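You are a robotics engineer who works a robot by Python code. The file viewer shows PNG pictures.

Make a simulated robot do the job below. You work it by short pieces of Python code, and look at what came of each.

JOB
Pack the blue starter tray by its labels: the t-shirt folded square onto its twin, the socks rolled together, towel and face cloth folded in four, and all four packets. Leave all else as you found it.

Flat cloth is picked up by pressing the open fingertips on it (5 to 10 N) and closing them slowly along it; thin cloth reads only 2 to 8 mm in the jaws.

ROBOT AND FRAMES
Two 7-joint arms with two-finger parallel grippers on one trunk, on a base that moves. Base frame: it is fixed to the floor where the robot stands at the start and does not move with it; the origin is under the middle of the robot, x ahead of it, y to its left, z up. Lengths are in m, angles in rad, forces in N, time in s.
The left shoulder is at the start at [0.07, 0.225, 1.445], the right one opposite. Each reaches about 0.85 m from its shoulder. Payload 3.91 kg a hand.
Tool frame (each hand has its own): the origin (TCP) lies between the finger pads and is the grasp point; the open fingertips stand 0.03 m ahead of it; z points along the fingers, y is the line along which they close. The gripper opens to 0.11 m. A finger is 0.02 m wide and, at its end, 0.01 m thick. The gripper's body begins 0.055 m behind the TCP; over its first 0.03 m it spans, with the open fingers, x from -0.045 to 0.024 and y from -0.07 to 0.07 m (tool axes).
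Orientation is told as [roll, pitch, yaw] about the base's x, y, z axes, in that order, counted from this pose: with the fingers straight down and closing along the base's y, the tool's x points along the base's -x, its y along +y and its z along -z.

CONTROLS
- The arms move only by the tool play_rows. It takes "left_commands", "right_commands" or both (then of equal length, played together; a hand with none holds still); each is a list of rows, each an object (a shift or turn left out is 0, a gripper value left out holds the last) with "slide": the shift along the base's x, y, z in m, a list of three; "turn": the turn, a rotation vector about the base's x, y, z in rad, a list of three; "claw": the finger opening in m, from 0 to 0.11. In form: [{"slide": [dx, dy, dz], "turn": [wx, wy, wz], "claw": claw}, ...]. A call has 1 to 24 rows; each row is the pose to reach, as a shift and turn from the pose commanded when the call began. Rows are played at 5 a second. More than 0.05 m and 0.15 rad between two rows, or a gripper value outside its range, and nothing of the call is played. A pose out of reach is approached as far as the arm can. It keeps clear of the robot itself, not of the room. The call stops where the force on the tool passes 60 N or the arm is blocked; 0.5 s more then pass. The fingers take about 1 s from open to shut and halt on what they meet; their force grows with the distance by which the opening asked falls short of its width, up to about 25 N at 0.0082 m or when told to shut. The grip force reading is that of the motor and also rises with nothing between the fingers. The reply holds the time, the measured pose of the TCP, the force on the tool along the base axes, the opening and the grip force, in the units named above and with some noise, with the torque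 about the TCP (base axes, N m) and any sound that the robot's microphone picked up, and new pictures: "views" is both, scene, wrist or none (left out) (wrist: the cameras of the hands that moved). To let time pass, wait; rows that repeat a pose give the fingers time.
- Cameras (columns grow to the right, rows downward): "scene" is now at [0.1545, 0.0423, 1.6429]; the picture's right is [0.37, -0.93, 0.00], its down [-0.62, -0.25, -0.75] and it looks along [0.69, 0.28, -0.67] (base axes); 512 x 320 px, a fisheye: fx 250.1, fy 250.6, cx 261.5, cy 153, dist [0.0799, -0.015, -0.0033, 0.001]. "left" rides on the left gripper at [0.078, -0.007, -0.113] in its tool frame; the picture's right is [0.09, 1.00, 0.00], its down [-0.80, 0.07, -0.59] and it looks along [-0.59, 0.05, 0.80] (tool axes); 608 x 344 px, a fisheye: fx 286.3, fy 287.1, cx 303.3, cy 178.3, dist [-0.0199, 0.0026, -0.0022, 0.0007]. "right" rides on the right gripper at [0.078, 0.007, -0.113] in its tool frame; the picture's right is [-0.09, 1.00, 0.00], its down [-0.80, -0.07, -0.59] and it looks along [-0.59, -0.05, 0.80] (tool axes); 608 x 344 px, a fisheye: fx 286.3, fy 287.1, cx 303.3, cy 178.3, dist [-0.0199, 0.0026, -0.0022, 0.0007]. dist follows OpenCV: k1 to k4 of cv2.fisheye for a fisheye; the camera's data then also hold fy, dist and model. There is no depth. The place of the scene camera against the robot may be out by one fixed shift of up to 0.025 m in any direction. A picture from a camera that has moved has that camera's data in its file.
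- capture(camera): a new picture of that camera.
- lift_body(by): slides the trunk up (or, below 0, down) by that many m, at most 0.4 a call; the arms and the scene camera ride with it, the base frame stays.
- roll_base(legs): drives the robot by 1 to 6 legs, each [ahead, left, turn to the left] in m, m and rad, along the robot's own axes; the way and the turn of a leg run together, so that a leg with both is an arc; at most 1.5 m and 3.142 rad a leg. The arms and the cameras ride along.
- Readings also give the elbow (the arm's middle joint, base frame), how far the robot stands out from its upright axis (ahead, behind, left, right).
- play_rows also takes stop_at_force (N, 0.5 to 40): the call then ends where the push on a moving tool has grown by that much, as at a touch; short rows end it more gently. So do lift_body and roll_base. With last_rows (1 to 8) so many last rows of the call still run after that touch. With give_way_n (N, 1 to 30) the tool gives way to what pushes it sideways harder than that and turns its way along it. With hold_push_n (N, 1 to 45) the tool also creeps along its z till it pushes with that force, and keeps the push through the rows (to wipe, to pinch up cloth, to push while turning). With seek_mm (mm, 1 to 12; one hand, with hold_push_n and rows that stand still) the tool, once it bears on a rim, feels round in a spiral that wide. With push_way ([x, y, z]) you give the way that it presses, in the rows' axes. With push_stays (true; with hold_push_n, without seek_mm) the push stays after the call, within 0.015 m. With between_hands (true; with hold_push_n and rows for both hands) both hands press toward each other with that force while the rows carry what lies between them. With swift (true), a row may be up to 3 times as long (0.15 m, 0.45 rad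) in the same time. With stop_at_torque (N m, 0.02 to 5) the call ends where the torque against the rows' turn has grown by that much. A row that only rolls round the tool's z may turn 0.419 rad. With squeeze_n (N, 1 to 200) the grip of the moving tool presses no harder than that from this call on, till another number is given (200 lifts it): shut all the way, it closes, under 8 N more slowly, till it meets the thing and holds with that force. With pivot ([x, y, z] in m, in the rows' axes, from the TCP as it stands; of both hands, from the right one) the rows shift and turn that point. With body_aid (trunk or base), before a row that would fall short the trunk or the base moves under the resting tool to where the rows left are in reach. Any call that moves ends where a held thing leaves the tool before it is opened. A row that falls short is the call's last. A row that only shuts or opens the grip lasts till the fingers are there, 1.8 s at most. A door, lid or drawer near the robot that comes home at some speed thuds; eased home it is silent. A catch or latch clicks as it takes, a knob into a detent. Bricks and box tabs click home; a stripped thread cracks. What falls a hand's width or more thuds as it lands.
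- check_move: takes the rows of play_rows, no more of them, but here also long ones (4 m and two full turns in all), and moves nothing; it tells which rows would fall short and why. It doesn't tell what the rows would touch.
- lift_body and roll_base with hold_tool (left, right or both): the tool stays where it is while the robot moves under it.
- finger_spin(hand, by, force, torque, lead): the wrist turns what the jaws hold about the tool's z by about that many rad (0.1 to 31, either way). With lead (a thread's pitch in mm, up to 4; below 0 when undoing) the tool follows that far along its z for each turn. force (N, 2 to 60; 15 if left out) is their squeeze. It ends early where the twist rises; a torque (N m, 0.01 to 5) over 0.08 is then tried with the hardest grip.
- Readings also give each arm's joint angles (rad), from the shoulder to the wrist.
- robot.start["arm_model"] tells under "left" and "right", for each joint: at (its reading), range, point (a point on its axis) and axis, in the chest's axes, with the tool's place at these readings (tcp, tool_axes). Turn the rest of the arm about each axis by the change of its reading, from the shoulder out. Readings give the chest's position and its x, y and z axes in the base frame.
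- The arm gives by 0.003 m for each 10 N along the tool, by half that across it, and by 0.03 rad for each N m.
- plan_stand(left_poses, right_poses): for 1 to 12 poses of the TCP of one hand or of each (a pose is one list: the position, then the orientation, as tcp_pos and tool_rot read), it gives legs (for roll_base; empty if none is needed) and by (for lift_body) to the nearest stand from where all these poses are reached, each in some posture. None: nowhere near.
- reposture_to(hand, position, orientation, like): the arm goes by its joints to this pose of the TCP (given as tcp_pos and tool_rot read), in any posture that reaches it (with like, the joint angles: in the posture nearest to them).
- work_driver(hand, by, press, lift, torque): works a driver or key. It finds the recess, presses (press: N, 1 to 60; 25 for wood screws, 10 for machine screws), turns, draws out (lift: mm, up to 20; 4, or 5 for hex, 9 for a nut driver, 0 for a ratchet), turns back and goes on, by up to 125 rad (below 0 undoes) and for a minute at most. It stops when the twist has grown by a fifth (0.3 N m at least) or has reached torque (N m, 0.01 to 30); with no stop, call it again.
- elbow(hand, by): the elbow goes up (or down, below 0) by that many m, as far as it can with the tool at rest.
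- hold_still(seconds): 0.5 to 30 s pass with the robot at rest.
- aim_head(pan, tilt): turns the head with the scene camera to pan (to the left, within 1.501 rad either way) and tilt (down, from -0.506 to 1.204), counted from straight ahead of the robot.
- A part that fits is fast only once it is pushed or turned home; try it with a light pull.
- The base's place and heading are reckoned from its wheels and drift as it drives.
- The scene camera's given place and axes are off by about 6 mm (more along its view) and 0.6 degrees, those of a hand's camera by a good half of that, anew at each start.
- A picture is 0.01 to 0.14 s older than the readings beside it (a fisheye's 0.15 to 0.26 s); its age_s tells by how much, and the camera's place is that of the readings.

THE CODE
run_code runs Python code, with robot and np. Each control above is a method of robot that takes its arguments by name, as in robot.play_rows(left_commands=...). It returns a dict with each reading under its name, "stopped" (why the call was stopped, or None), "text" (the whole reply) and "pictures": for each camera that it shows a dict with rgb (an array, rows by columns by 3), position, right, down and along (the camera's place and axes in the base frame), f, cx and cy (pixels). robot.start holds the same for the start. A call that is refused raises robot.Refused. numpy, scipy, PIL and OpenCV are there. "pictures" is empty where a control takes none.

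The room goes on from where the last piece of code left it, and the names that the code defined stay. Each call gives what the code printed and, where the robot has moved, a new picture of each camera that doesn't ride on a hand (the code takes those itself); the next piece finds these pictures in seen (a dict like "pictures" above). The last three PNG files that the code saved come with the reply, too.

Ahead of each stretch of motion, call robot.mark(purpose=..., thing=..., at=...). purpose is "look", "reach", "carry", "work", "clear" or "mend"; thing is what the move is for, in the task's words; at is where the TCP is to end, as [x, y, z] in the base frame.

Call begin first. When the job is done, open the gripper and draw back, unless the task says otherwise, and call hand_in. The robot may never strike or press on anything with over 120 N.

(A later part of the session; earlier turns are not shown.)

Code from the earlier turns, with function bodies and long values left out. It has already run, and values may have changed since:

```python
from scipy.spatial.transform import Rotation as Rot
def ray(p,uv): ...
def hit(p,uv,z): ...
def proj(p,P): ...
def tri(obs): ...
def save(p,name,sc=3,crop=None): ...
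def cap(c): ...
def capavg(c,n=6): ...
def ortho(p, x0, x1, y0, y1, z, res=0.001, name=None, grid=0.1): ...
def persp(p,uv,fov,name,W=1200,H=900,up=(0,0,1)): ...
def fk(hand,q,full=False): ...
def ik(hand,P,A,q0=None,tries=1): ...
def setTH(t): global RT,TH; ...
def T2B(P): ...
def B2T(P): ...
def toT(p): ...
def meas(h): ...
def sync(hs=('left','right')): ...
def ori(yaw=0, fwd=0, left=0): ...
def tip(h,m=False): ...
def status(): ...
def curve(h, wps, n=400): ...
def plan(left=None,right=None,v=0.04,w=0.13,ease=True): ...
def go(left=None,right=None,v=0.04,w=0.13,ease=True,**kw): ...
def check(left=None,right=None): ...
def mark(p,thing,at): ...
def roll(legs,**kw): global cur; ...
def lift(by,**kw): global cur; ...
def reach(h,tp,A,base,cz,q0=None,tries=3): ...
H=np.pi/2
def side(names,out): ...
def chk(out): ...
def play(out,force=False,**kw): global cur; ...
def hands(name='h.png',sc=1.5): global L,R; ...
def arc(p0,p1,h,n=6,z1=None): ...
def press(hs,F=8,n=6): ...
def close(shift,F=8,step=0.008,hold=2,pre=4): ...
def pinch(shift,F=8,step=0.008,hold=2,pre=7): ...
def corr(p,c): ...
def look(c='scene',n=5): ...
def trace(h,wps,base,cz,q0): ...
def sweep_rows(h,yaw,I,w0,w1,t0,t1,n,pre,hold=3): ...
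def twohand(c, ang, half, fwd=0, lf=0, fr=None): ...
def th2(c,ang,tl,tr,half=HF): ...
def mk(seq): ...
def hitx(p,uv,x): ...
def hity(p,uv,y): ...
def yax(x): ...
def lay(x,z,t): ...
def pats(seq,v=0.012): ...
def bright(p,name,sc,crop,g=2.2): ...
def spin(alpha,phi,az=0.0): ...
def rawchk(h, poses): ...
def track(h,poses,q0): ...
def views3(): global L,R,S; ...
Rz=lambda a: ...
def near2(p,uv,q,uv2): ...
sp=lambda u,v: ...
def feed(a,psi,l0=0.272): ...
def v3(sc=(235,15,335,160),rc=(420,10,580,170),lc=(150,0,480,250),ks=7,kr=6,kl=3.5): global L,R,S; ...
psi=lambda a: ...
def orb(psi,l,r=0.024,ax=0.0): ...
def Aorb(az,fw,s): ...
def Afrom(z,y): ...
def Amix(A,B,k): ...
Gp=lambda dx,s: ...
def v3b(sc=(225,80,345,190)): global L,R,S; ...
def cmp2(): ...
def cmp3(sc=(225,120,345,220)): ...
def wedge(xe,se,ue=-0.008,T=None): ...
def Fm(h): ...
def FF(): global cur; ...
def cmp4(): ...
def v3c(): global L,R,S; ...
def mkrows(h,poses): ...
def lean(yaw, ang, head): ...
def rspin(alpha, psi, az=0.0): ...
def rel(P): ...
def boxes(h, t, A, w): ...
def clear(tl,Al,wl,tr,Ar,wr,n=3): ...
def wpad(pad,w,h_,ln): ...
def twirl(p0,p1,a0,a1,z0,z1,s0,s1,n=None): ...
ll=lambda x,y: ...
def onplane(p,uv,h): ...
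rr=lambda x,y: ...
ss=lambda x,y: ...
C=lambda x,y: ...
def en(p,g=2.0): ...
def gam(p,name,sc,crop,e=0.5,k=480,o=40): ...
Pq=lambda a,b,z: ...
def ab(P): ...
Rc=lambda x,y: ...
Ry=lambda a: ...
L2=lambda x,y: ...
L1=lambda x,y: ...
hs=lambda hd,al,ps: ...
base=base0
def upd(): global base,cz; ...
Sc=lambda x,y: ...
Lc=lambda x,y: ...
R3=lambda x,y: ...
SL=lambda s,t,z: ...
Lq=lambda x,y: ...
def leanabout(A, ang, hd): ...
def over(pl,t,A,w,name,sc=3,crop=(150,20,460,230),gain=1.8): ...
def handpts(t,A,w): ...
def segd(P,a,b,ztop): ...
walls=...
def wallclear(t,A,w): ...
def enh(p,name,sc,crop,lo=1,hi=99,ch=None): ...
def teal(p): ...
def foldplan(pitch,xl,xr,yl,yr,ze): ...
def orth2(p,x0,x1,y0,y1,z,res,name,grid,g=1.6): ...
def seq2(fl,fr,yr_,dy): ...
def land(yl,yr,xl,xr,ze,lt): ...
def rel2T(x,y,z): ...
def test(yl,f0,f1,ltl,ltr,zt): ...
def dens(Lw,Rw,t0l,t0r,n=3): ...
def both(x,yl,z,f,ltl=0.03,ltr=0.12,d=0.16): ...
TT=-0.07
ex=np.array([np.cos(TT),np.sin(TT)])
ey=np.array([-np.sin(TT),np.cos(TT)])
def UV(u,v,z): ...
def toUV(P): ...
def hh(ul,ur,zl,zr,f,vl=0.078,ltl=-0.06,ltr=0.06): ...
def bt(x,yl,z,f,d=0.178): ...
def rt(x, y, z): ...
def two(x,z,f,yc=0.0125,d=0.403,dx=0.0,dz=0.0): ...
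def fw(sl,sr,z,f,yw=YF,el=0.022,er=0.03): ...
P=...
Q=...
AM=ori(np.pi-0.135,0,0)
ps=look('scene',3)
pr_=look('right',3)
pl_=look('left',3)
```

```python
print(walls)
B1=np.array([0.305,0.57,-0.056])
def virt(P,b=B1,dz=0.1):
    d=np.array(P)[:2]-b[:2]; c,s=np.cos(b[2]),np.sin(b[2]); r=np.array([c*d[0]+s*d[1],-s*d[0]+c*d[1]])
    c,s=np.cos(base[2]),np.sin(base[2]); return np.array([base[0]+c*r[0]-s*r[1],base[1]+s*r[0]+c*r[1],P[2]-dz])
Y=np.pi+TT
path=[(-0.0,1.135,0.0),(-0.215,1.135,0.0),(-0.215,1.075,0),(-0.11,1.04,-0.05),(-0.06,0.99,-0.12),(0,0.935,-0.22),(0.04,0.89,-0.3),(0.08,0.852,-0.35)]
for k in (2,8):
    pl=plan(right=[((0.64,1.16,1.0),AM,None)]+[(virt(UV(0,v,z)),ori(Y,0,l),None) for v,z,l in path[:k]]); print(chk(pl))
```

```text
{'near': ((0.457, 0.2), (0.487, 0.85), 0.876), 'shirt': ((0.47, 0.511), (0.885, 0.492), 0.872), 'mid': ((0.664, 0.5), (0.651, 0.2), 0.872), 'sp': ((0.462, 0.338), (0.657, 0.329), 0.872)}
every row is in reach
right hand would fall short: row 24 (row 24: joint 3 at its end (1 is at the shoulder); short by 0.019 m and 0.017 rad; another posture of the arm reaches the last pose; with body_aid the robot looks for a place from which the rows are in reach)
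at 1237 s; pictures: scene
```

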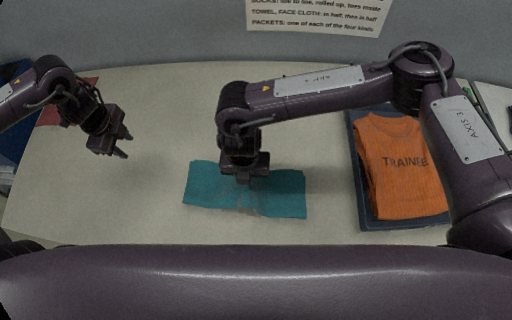

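```python
for dz in (0.07,0.1):
    pl=plan(right=[((0.64,1.16,1.0),AM,None)]+[(virt(UV(0,v,z),dz=dz),ori(Y,0,l),None) for v,z,l in path[:2]]+[(virt(UV(0,v,z),dz=dz-0.065),ori(Y,0,l),None) for v,z,l in path[3:]]); print(dz,chk(pl))
```

```text
0.07 every row is in reach
0.1 every row is in reach
at 1237 s; pictures: scene
```

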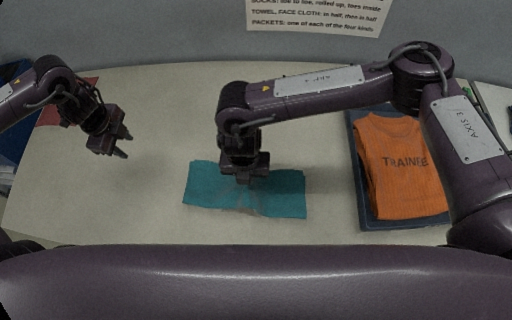

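```python
mark('carry','towel',(0.70,1.07,1.135))
lift(0.07)
go(right=[((0.635,1.165,1.05),AM,None),((0.66,1.13,1.115),ori(np.pi-0.1,0,0),None),((0.71,1.06,1.14),ori(Y,0,0),None)],v=0.03); status()
ps=look('scene',1); pr_=look('right',1); pl_=look('left',1)
bright(ps,'s.png',4,(180,80,380,230),1.8); bright(pr_,'r.png',2,None,1.5); bright(pl_,'l.png',2,None,1.5)
```

```text
left tip [0.7018 1.481  1.0592] z [ 0.09 -0.   -1.  ] y [ 0.98 -0.15  0.09] w 0.0402 gf 0.1 F [-1.9  0.3  0. ] elb [0.46 1.65 1.44] q [ 1.89  1.31 -2.15  1.99 -1.22 -0.1   0.56]
right tip [0.7101 1.0592 1.1409] z [ 0. -0. -1.] y [-0.07 -1.    0.  ] w 0.0082 gf 23.5 F [-2.1  1.3 -1.1] elb [0.58 0.81 1.52] q [ 1.96  0.39 -1.97  1.83 -1.25  0.28 -0.15]
base [0.263 1.154] -0.055 chest z 1.4151 t 1241.1 stopped None
EXTRA ["right joints allow a turn about the tool's z of: [3.142, -3.142]"]
at 1241 s; pictures: scene, s.png, r.png, l.png
```

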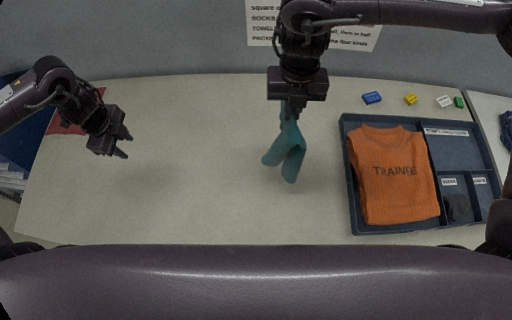

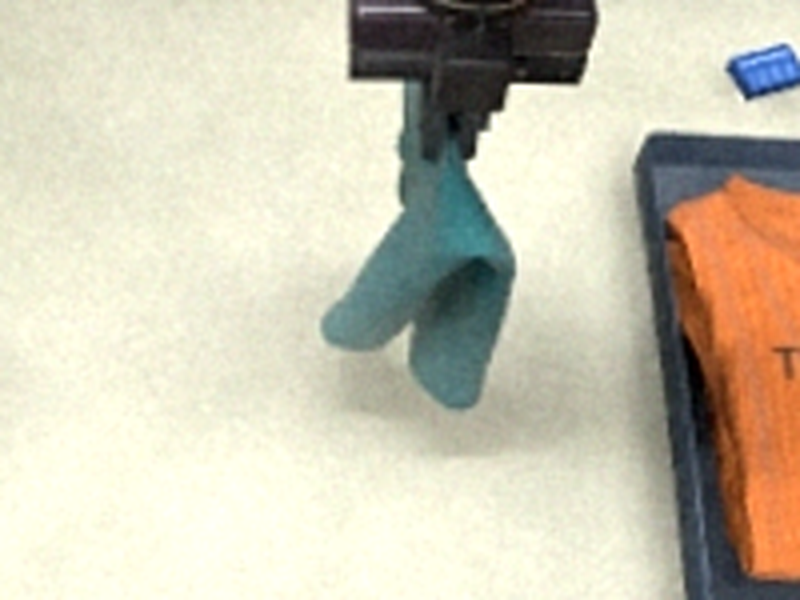

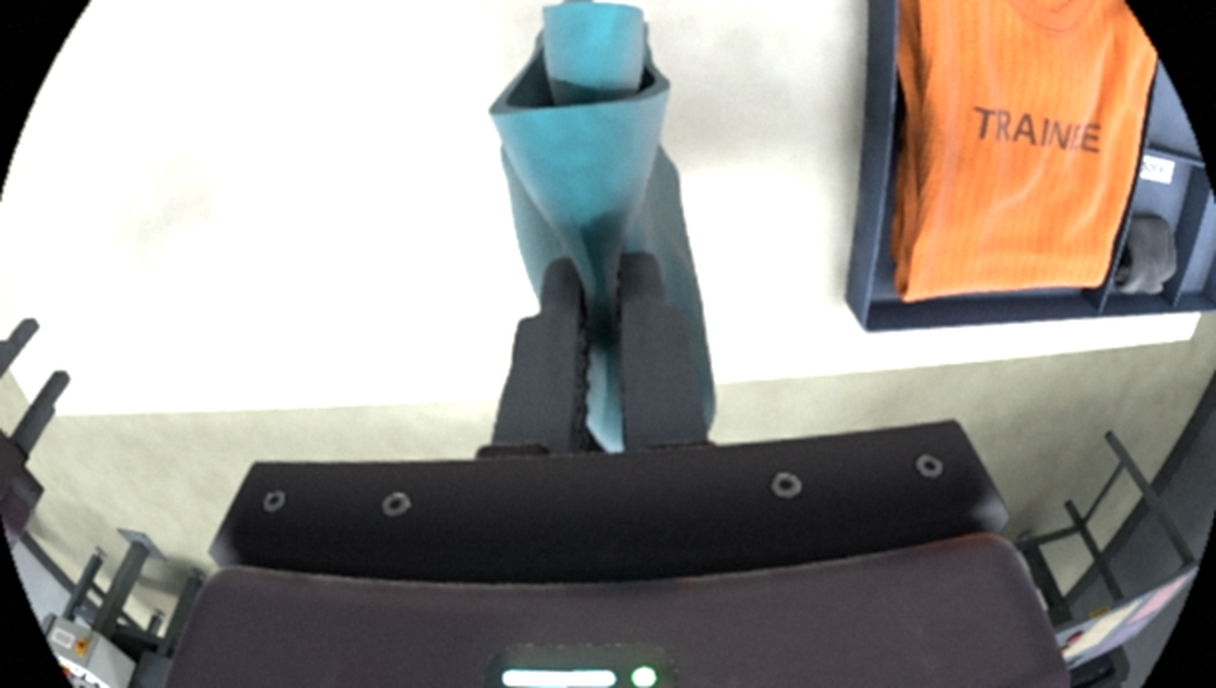

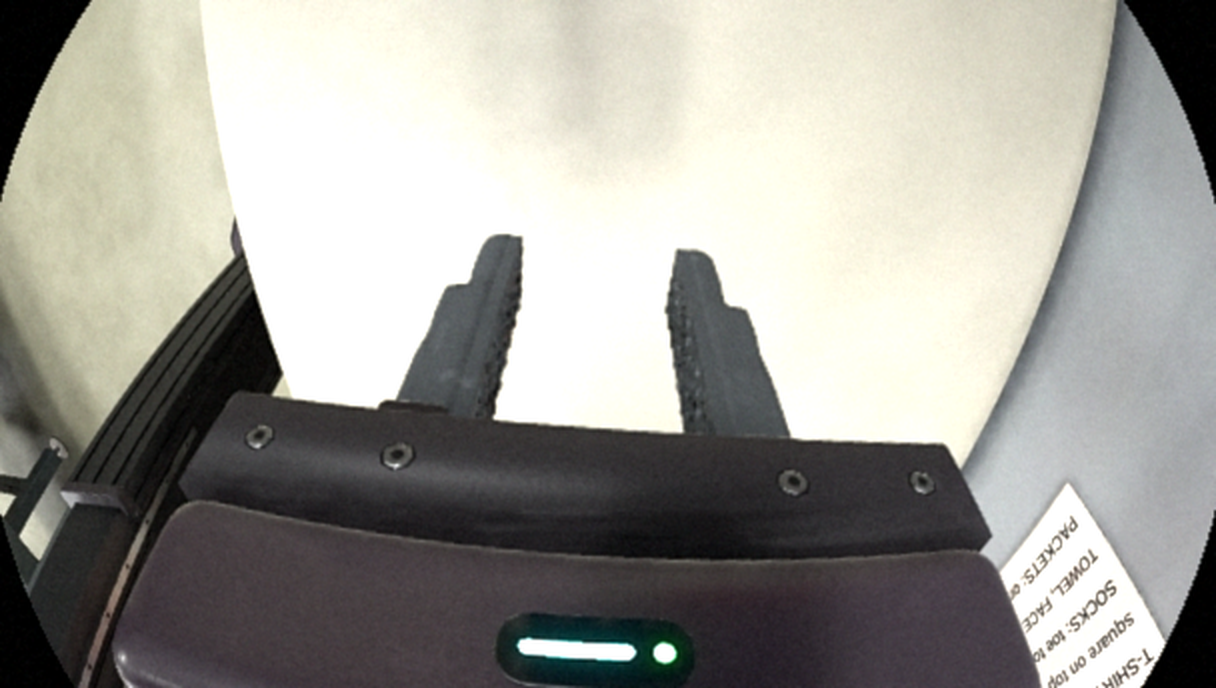

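```python
d=B1[:2]-np.array(base[:2]); c,s=np.cos(base[2]),np.sin(base[2]); leg=[float(c*d[0]+s*d[1]),float(-s*d[0]+c*d[1]),0.0]; print(leg)
mark('carry','towel',(0.75,0.475,1.14))
roll([leg]); status()
ps=look('scene',1); pr_=look('right',1)
bright(ps,'s.png',2,None,1.8); bright(pr_,'r.png',2,None,1.5); orth2(ps,0.35,1.1,-0.1,0.9,0.872,0.001,'o.png',0.05,2.0)
```

```text
[-0.014215134752443646, -0.5813816652133645, 0.0]
left tip [0.6556 0.9088 1.0584] z [ 0.09 -0.   -1.  ] y [ 0.98 -0.15  0.09] w 0.0402 gf 0.0 F [-1.1  1.8 -1.1] elb [0.41 1.08 1.43] q [ 1.89  1.31 -2.15  1.99 -1.22 -0.1   0.56]
right tip [0.6632 0.4865 1.1412] z [ 0. -0. -1.] y [-0.07 -1.    0.  ] w 0.0082 gf 24.0 F [-1.4  0.9 -0.9] elb [0.53 0.23 1.52] q [ 1.96  0.4  -1.97  1.83 -1.24  0.28 -0.15]
base [0.217 0.579] -0.055 chest z 1.4151 t 1245.1 stopped None
at 1245 s; pictures: scene, s.png, r.png, o.png
```

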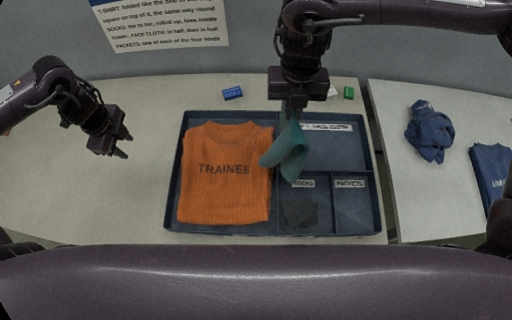

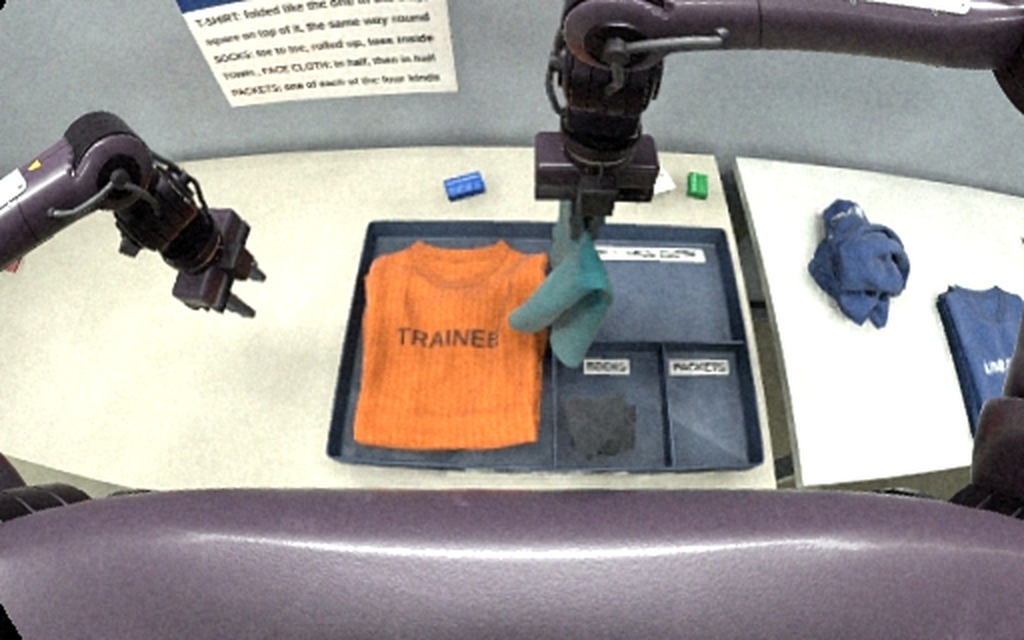

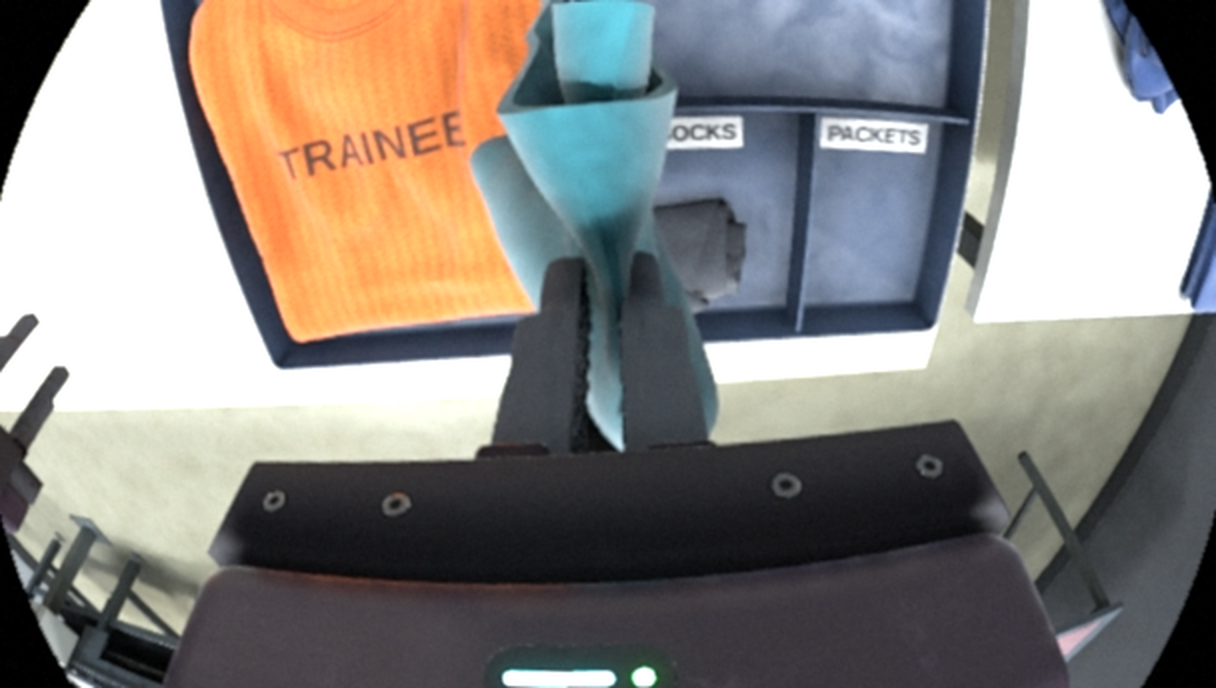

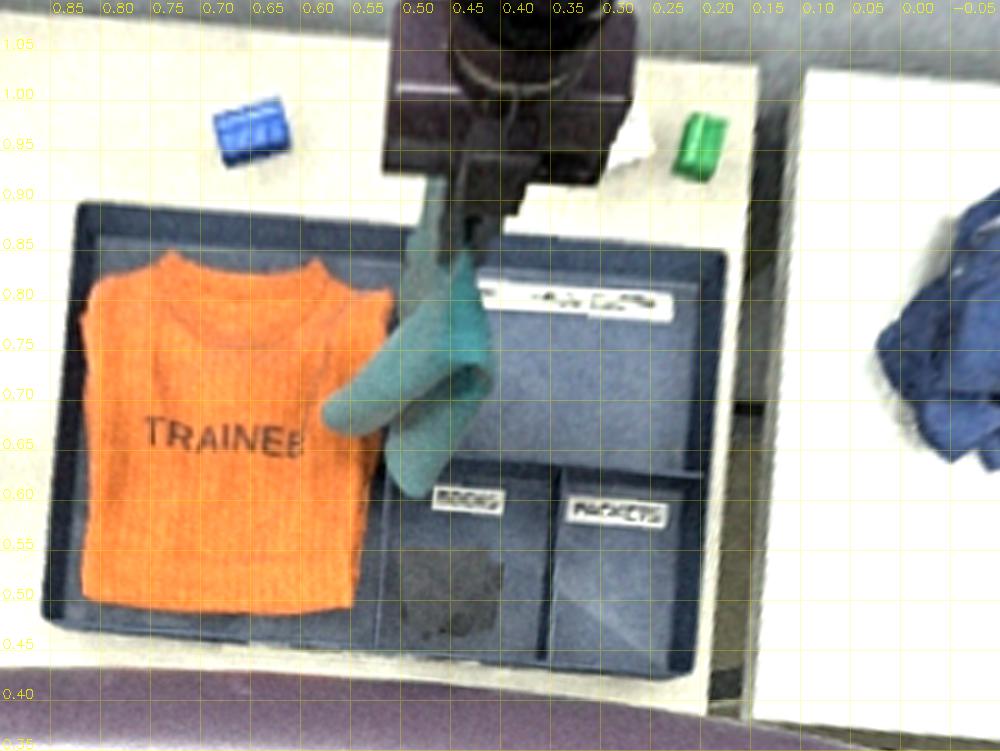

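```python
upd(); O=np.array([0.748,0.345]); print(type(ex),ex,ey)
print(near2(ps,(255,161),pr_,(235,77)), near2(ps,(260,165),pr_,(240,90)))
for z in (0.92,0.94,0.96): print(z,hit(ps,(255,161),z),hit(ps,(285,181),z))
path2=[(-0.1,1.14,0),(-0.265,1.13,0.0)]
pl=plan(right=[(UV(0,v,z),ori(Y,0,l),None) for v,z,l in path2]); print(chk(pl))
```

```text
<class 'numpy.ndarray'> [ 0.9976 -0.0699] [0.0699 0.9976]
(array([0.656, 0.575, 0.929]), np.float64(0.0017)) (array([0.639, 0.565, 0.941]), np.float64(0.0068))
0.92 [[0.6609 0.5755 0.92  ]] [[0.593  0.4931 0.92  ]]
0.94 [[0.6516 0.5757 0.94  ]] [[0.5857 0.4957 0.94  ]]
0.96 [[0.6424 0.5758 0.96  ]] [[0.5785 0.4983 0.96  ]]
every row is in reach
at 1248 s; pictures: scene
```

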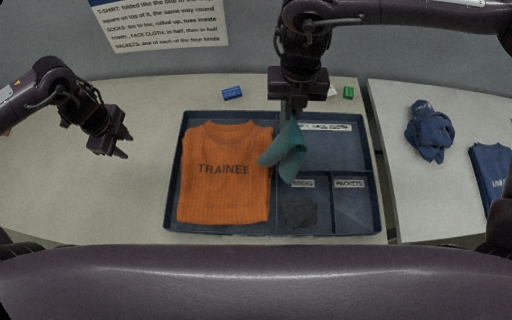

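```python
pl=plan(right=[(UV(-0.035,-0.05,1.14),ori(Y+0.12,0,0),None),(UV(-0.025,-0.265,1.13),ori(Y+0.3,0,0),None)],v=0.035)
mark('carry','towel',UV(0,0.075,0.855))
play(pl); lift(-0.07); upd()
pl=plan(right=[(UV(-0.018,-0.2,1.052),ori(Y+0.25,0,0),None),(UV(-0.008,-0.14,1.03),ori(Y+0.12,0,-0.03),None),(UV(0,-0.09,1.0),ori(Y+0.03,0,-0.08),None)],v=0.02)
play(pl); status()
ps=look('scene',1); pr_=look('right',1)
bright(ps,'s.png',5,(270,70,470,230),1.8); bright(pr_,'r.png',2,None,1.5)
```

```text
left tip [0.655  0.9055 0.9893] z [ 0.09  0.   -1.  ] y [ 0.98 -0.15  0.09] w 0.0402 gf 0.2 F [-0.7  1.8  0. ] elb [0.41 1.08 1.36] q [ 1.88  1.31 -2.15  1.99 -1.22 -0.1   0.55]
right tip [0.742  0.2552 0.9993] z [ 0.   -0.08 -1.  ] y [-0.04 -1.    0.08] w 0.0082 gf 24.0 F [-1.1 -1.8  0. ] elb [0.5  0.16 1.4 ] q [ 1.85  0.69 -2.2   1.48 -1.19  0.19 -0.83]
base [0.217 0.578] -0.055 chest z 1.3459 t 1256.5 stopped None
EXTRA ["right joints allow a turn about the tool's z of: [3.84, -2.269]"]
at 1257 s; pictures: scene, s.png, r.png
```

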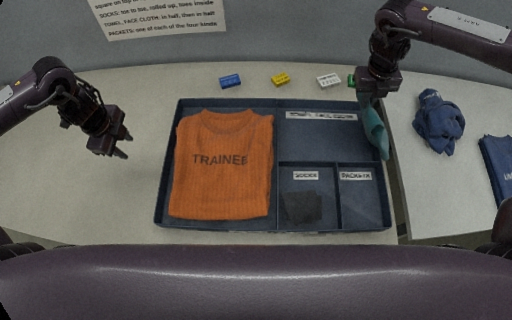

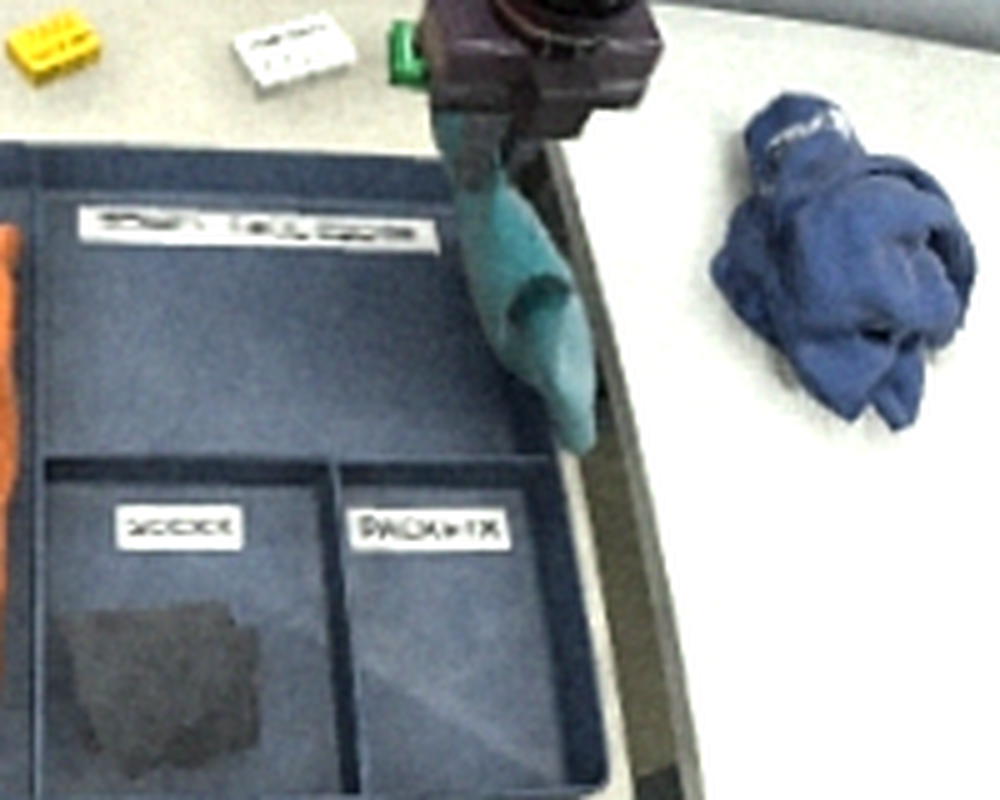

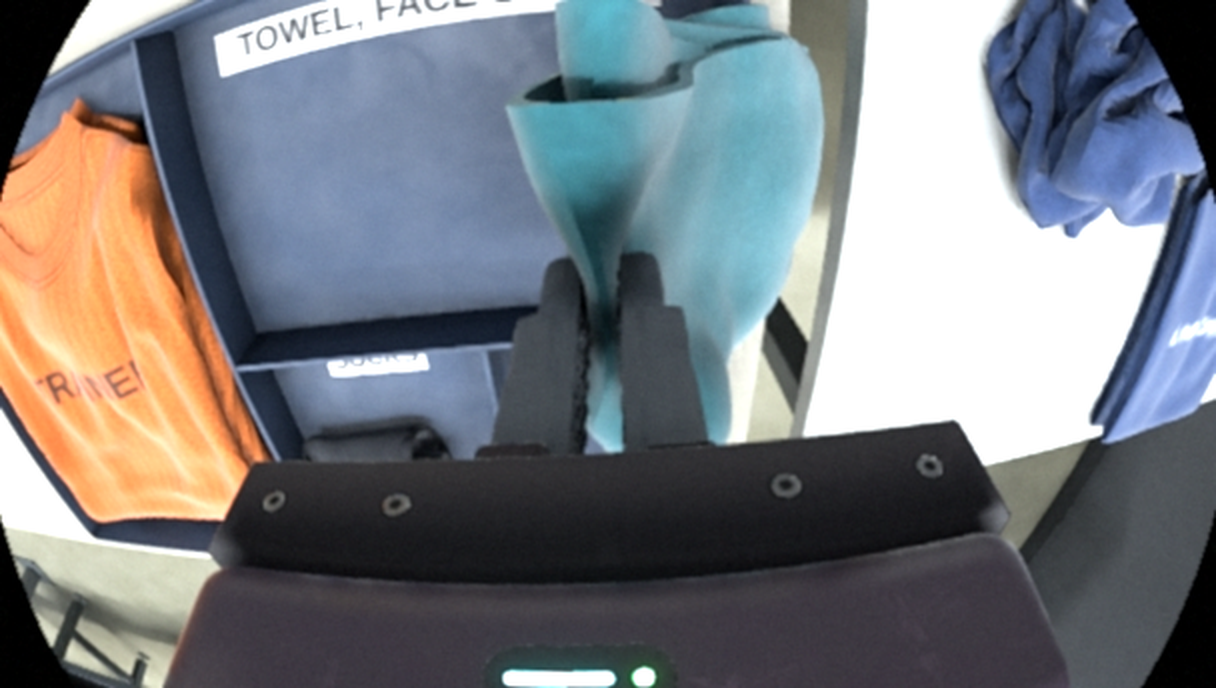

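```python
pl=plan(right=[(UV(0.012,-0.04,0.96),ori(Y,0,-0.15),None),(UV(0.015,0.015,0.917),ori(Y,0,-0.24),None),(UV(0.012,0.055,0.885),ori(Y,0,-0.3),None),(UV(0.01,0.08,0.866),ori(Y,0,-0.33),None)],v=0.02)
play(pl); status()
ps=look('scene',2); pr_=look('right',1)
bright(ps,'s.png',6,(260,80,420,200),1.8); bright(pr_,'r.png',2,None,1.5)
```

```text
left tip [0.6554 0.9061 0.9889] z [ 0.09 -0.   -1.  ] y [ 0.98 -0.15  0.09] w 0.0402 gf 0.0 F [-0.6  0.9 -0.1] elb [0.41 1.08 1.36] q [ 1.88  1.31 -2.15  1.99 -1.22 -0.1   0.56]
right tip [0.7646 0.4232 0.8654] z [ 0.   -0.33 -0.95] y [-0.07 -0.94  0.33] w 0.0082 gf 23.6 F [-1.6 -0.5  0.4] elb [0.57 0.36 1.3 ] q [ 1.44 -0.05 -2.23  0.87 -1.24  0.1  -0.56]
base [0.217 0.578] -0.055 chest z 1.3459 t 1260.7 stopped None
EXTRA ["right joints allow a turn about the tool's z of: [3.84, -2.618]"]
at 1261 s; pictures: scene, s.png, r.png
```

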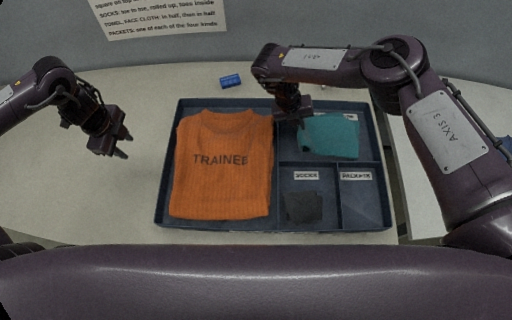

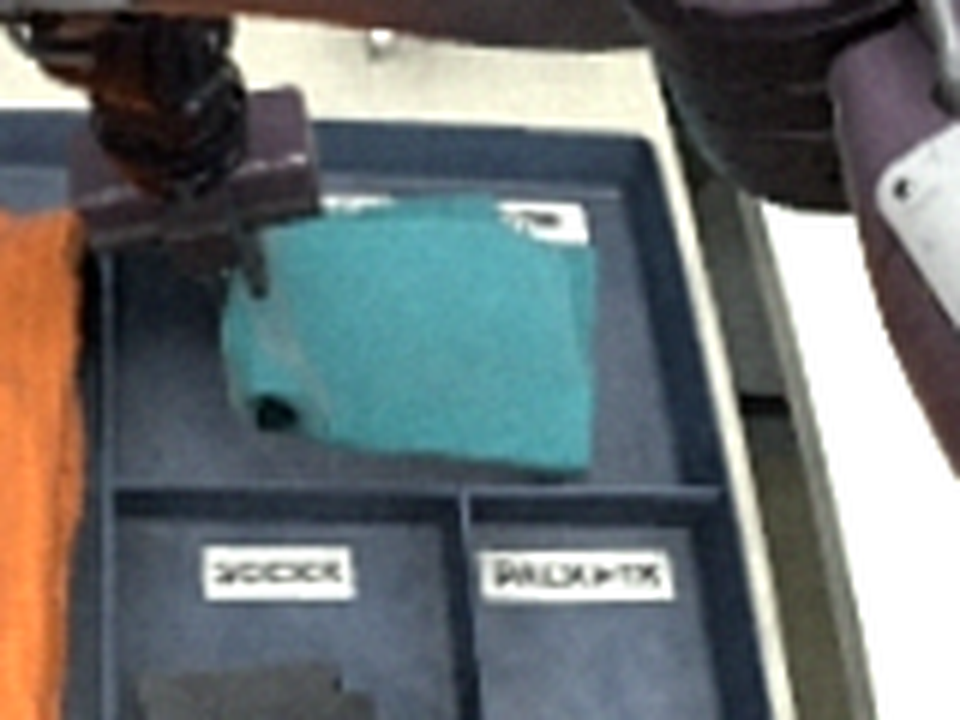

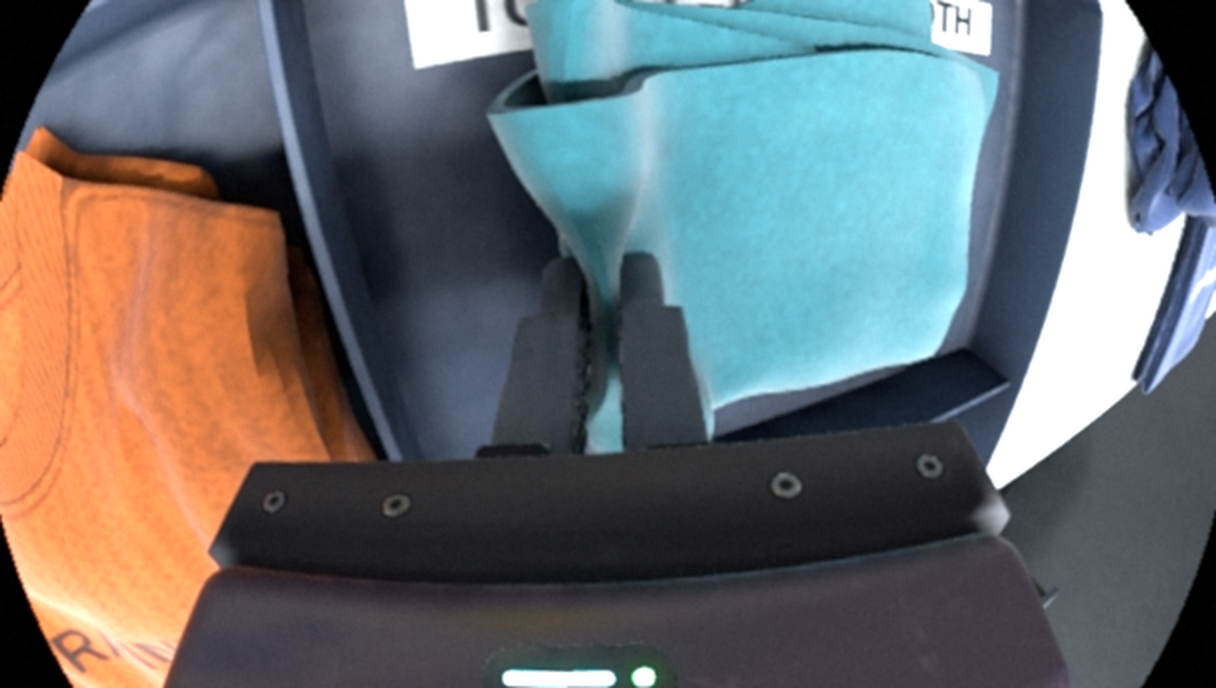

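```python
ps=look('scene',6); pr_=look('right',4)
orth2(ps,0.6,0.9,0.16,0.52,0.832,0.0004,'o.png',0.02,1.8); orth2(pr_,0.6,0.9,0.16,0.52,0.832,0.0004,'o2.png',0.02,1.3); enh(pr_,'r.png',4,(230,0,530,230))
```

```text
at 1261 s; pictures: o.png, o2.png, r.png
```

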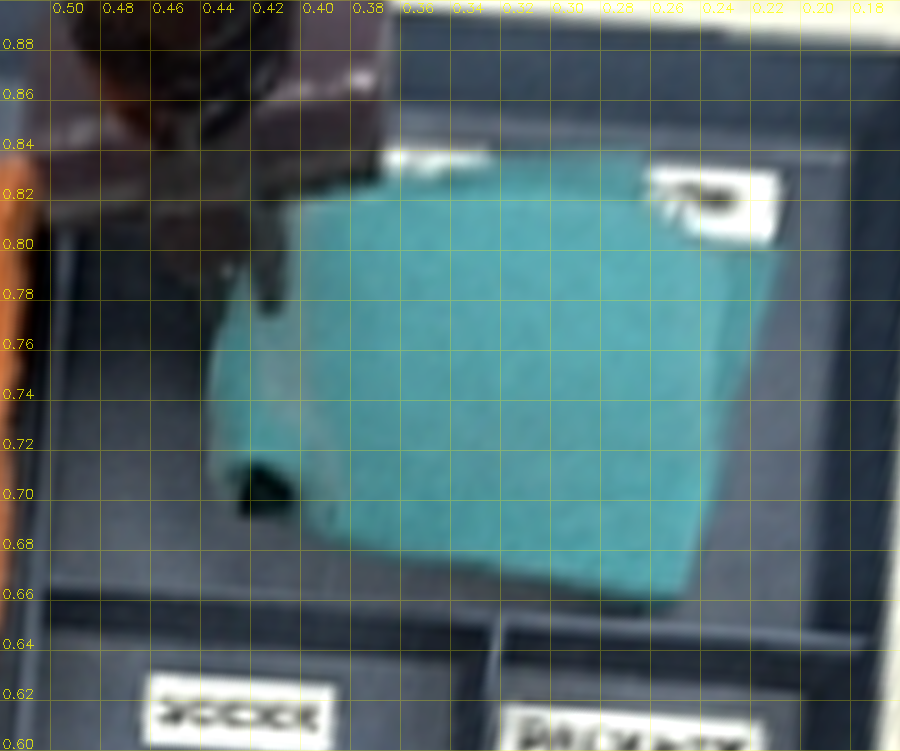

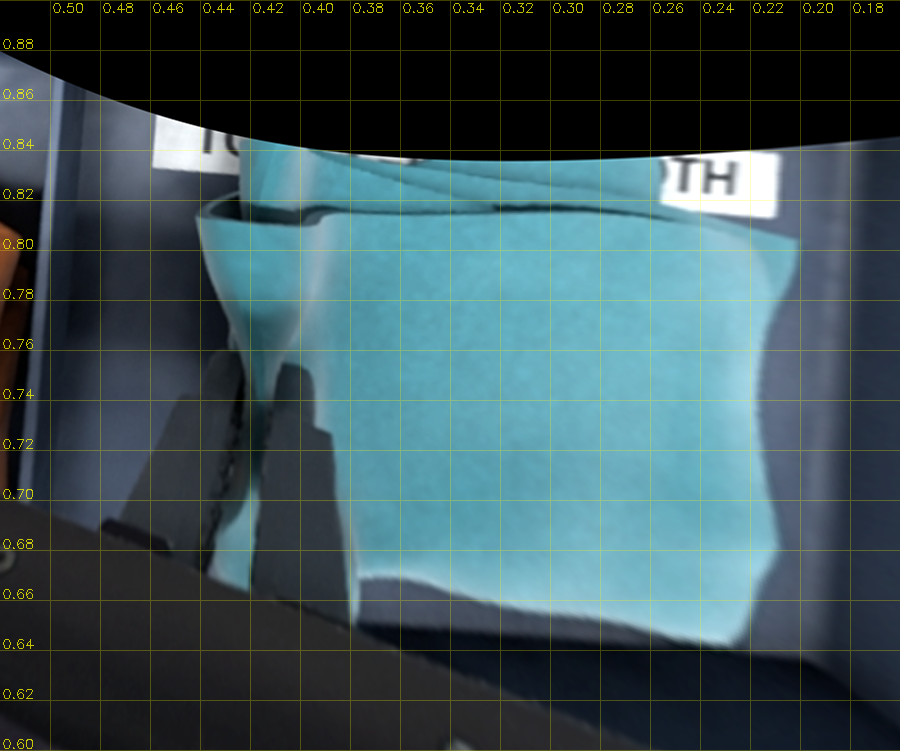

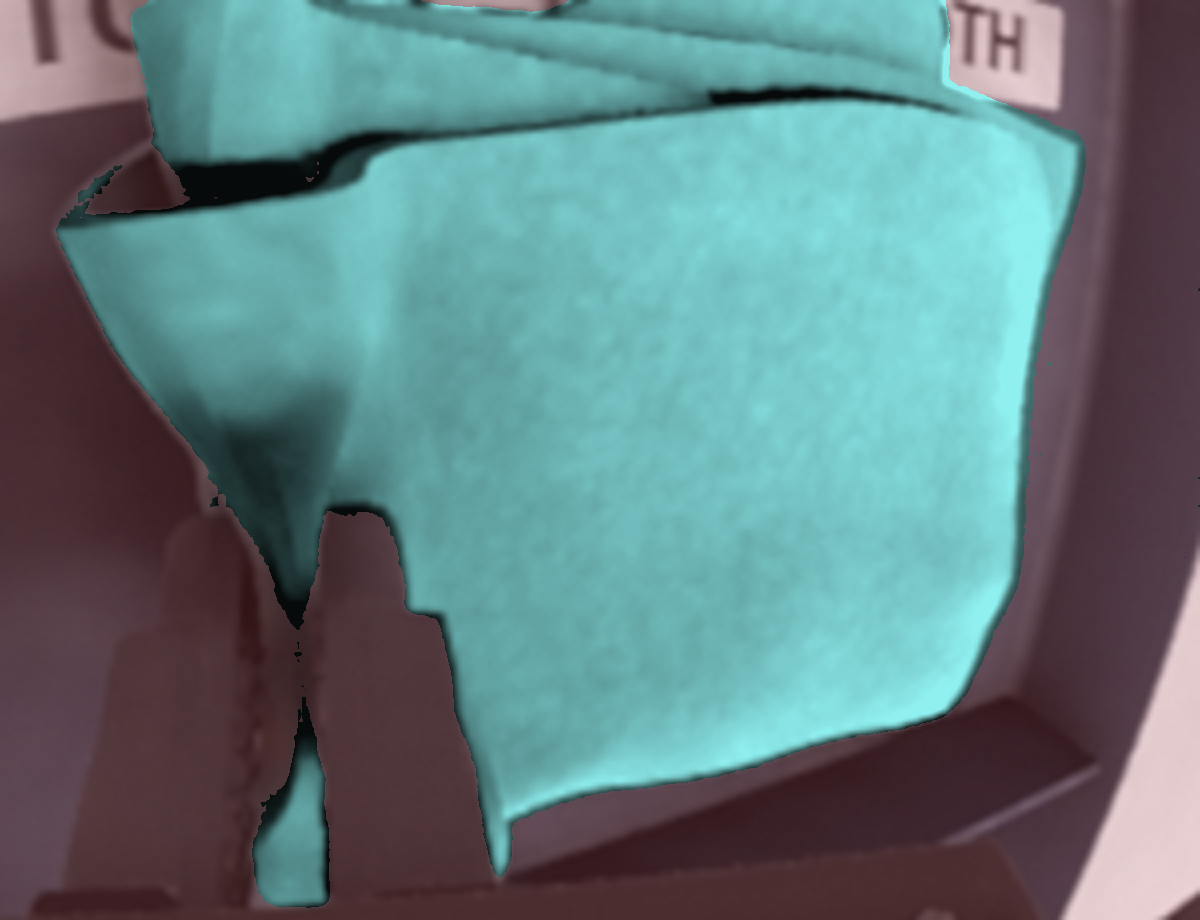

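```python
A2=ori(Y,0,-0.38)
pl=plan(right=[(UV(0.01,0.09,0.853),A2,None),(UV(0.01,0.094,0.855),A2,0.034)],v=0.012); print(chk(pl))
mark('clear','towel',UV(-0.0,0.02,0.96))
play(pl)
go(right=[(UV(0.01,0.118,0.895),ori(Y,0,-0.3),None),(UV(0.008,0.09,0.945),ori(Y,0,-0.1),None),(UV(-0.0,-0.03,0.96),ori(Y,0.15,0),0.03)],v=0.03); status()
ps=look('scene',5); pr_=look('right',4)
orth2(ps,0.6,0.9,0.16,0.52,0.835,0.0004,'o.png',0.02,1.8); orth2(pr_,0.6,0.9,0.16,0.52,0.835,0.0004,'o2.png',0.02,1.3); enh(pr_,'r.png',4,(150,0,450,230))
```

```text
every row is in reach
left tip [0.6557 0.9062 0.9887] z [ 0.09 -0.   -1.  ] y [ 0.98 -0.15  0.09] w 0.0402 gf 0.0 F [-2.8 -1.8  0. ] elb [0.41 1.08 1.36] q [ 1.88  1.31 -2.15  1.99 -1.22 -0.1   0.55]
right tip [0.7462 0.3139 0.9593] z [ 0.15 -0.   -0.99] y [-0.07 -1.   -0.01] w 0.03 gf 0.0 F [-2.3 -0.  -0.5] elb [0.5  0.15 1.37] q [ 1.72  0.73 -2.1   1.61 -1.03 -0.02 -0.69]
base [0.217 0.578] -0.055 chest z 1.3458 t 1264.3 stopped None
EXTRA ["right joints allow a turn about the tool's z of: [3.84, -2.443]"]
at 1264 s; pictures: scene, o.png, o2.png, r.png
```

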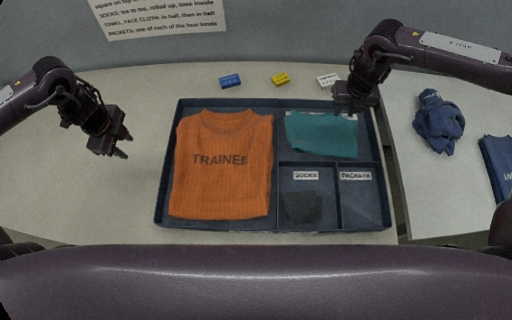

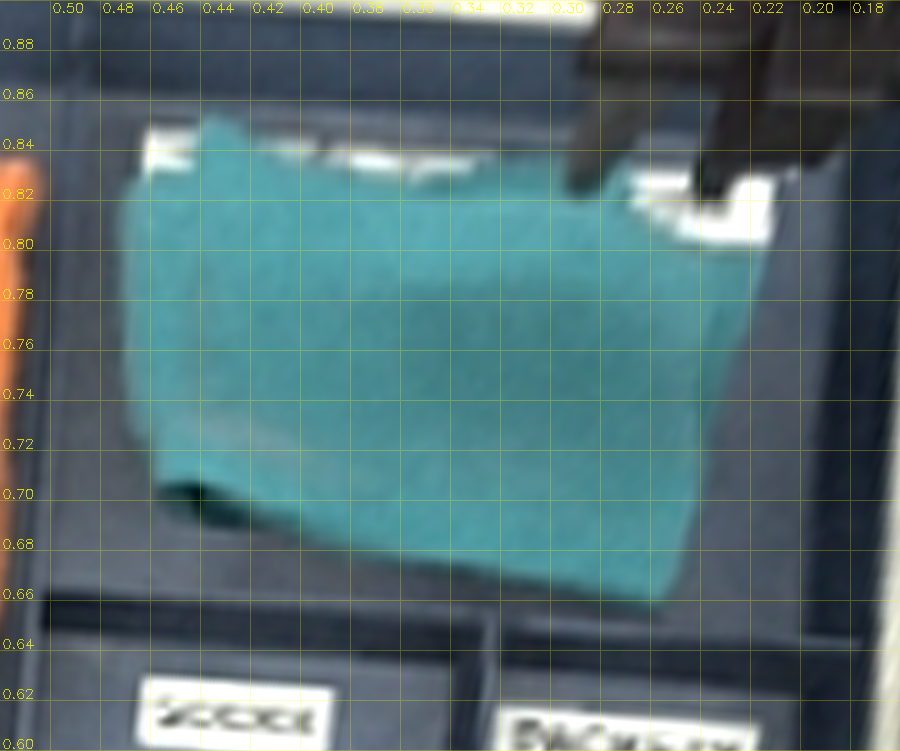

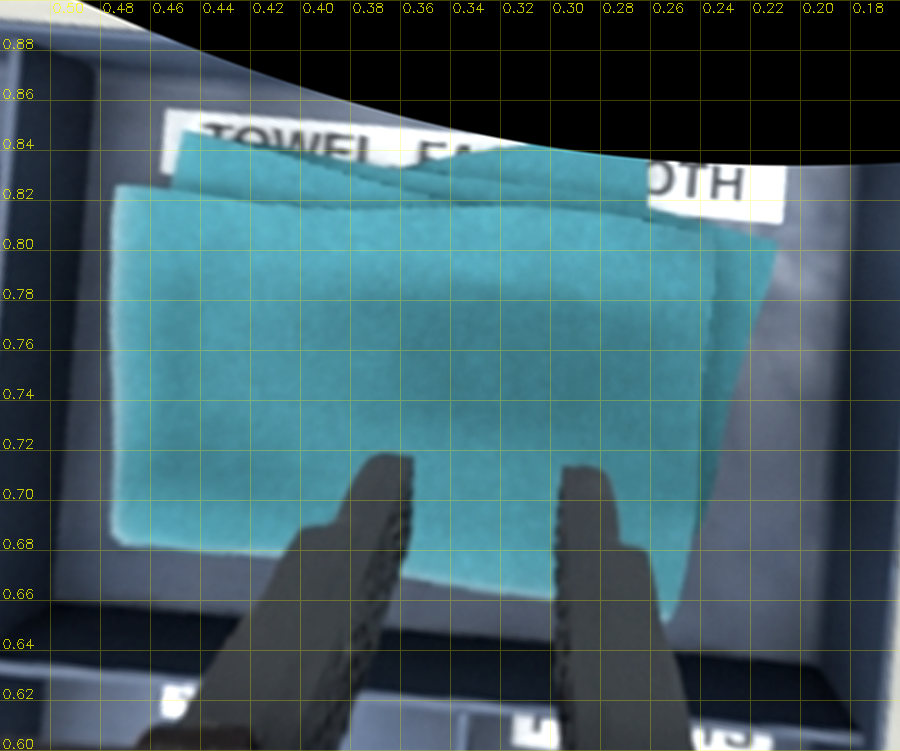

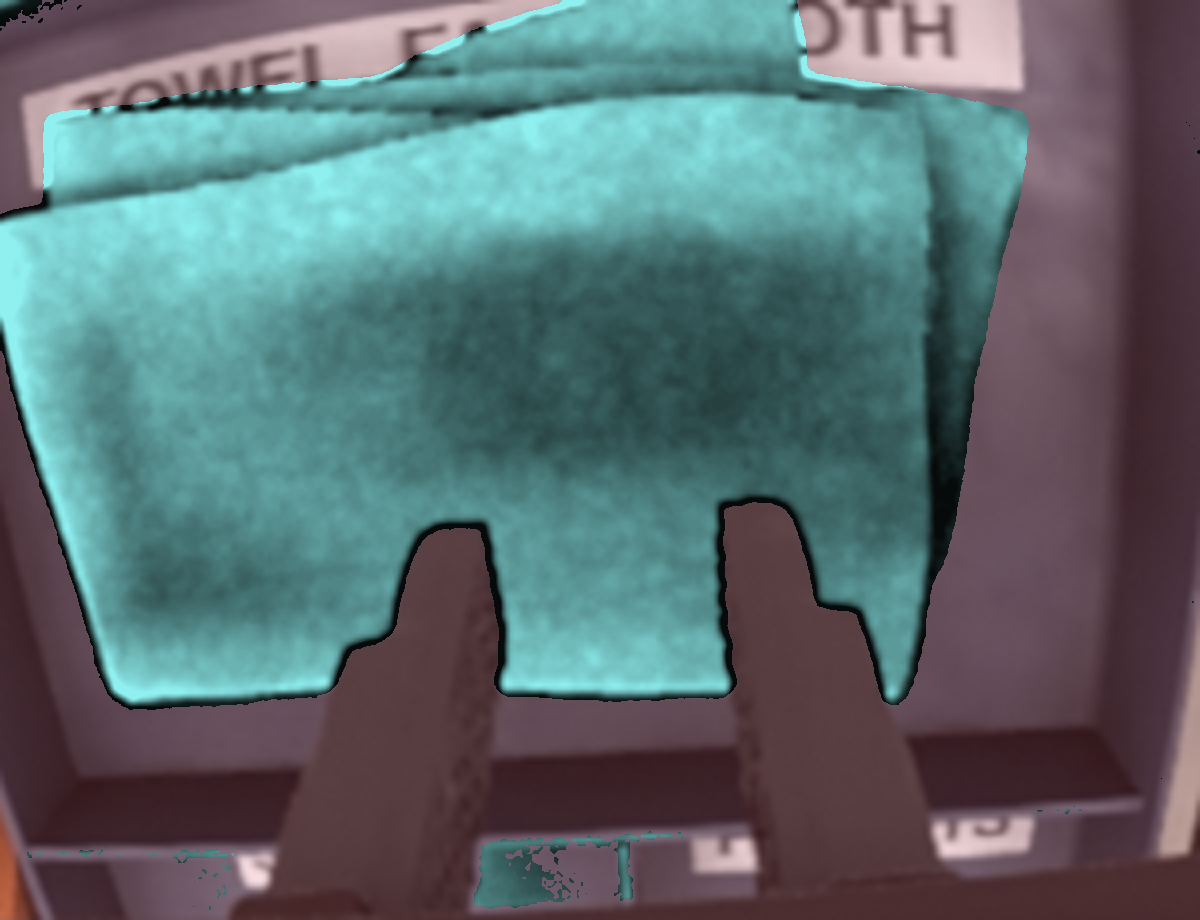

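```python
AP=Rot.from_rotvec([0,0,-0.1]).as_matrix()@ori(H,0.2,0)
nf=AP[:,1] if AP[0,1]>0 else -AP[:,1]     # towards the far finger
def padtip(P,w=0.11): return np.array(P)+nf*w/2
print(nf)
mark('work','towel',padtip((0.692,0.308,0.834)))
go(right=[((0.73,0.308,0.94),ori(np.pi-0.9,0.18,0),0.08),(padtip((0.669,0.31,0.885)),AP,0.11)],w=0.14); status()
pr_=look('right',4)
over(pr_,padtip((0.669,0.31,0.834)),AP,0.11,'r.png',3,(120,0,520,240),1.4)
orth2(pr_,0.6,0.9,0.16,0.52,0.842,0.0004,'o2.png',0.02,1.3); orth2(pr_,0.6,0.9,0.16,0.52,0.858,0.0004,'o.png',0.02,1.6)
```

```text
[ 0.9752 -0.0978  0.1987]
left tip [0.6553 0.9056 0.9891] z [ 0.09 -0.   -1.  ] y [ 0.98 -0.15  0.09] w 0.0402 gf 0.0 F [-1.6 -1.3 -0.1] elb [0.41 1.08 1.36] q [ 1.88  1.31 -2.15  1.99 -1.22 -0.1   0.55]
right tip [0.7232 0.3026 0.8955] z [ 0.19 -0.02 -0.98] y [-0.98  0.09 -0.19] w 0.11 gf 0.1 F [-1.4 -0.9  1.1] elb [0.47 0.13 1.31] q [ 1.42  0.83 -1.9   1.61 -1.   -0.26  0.79]
base [0.217 0.578] -0.055 chest z 1.3453 t 1267.4 stopped None
EXTRA ["right joints allow a turn about the tool's z of: [2.443, -4.014]"]
at 1267 s; pictures: scene, r.png, o2.png, o.png
```

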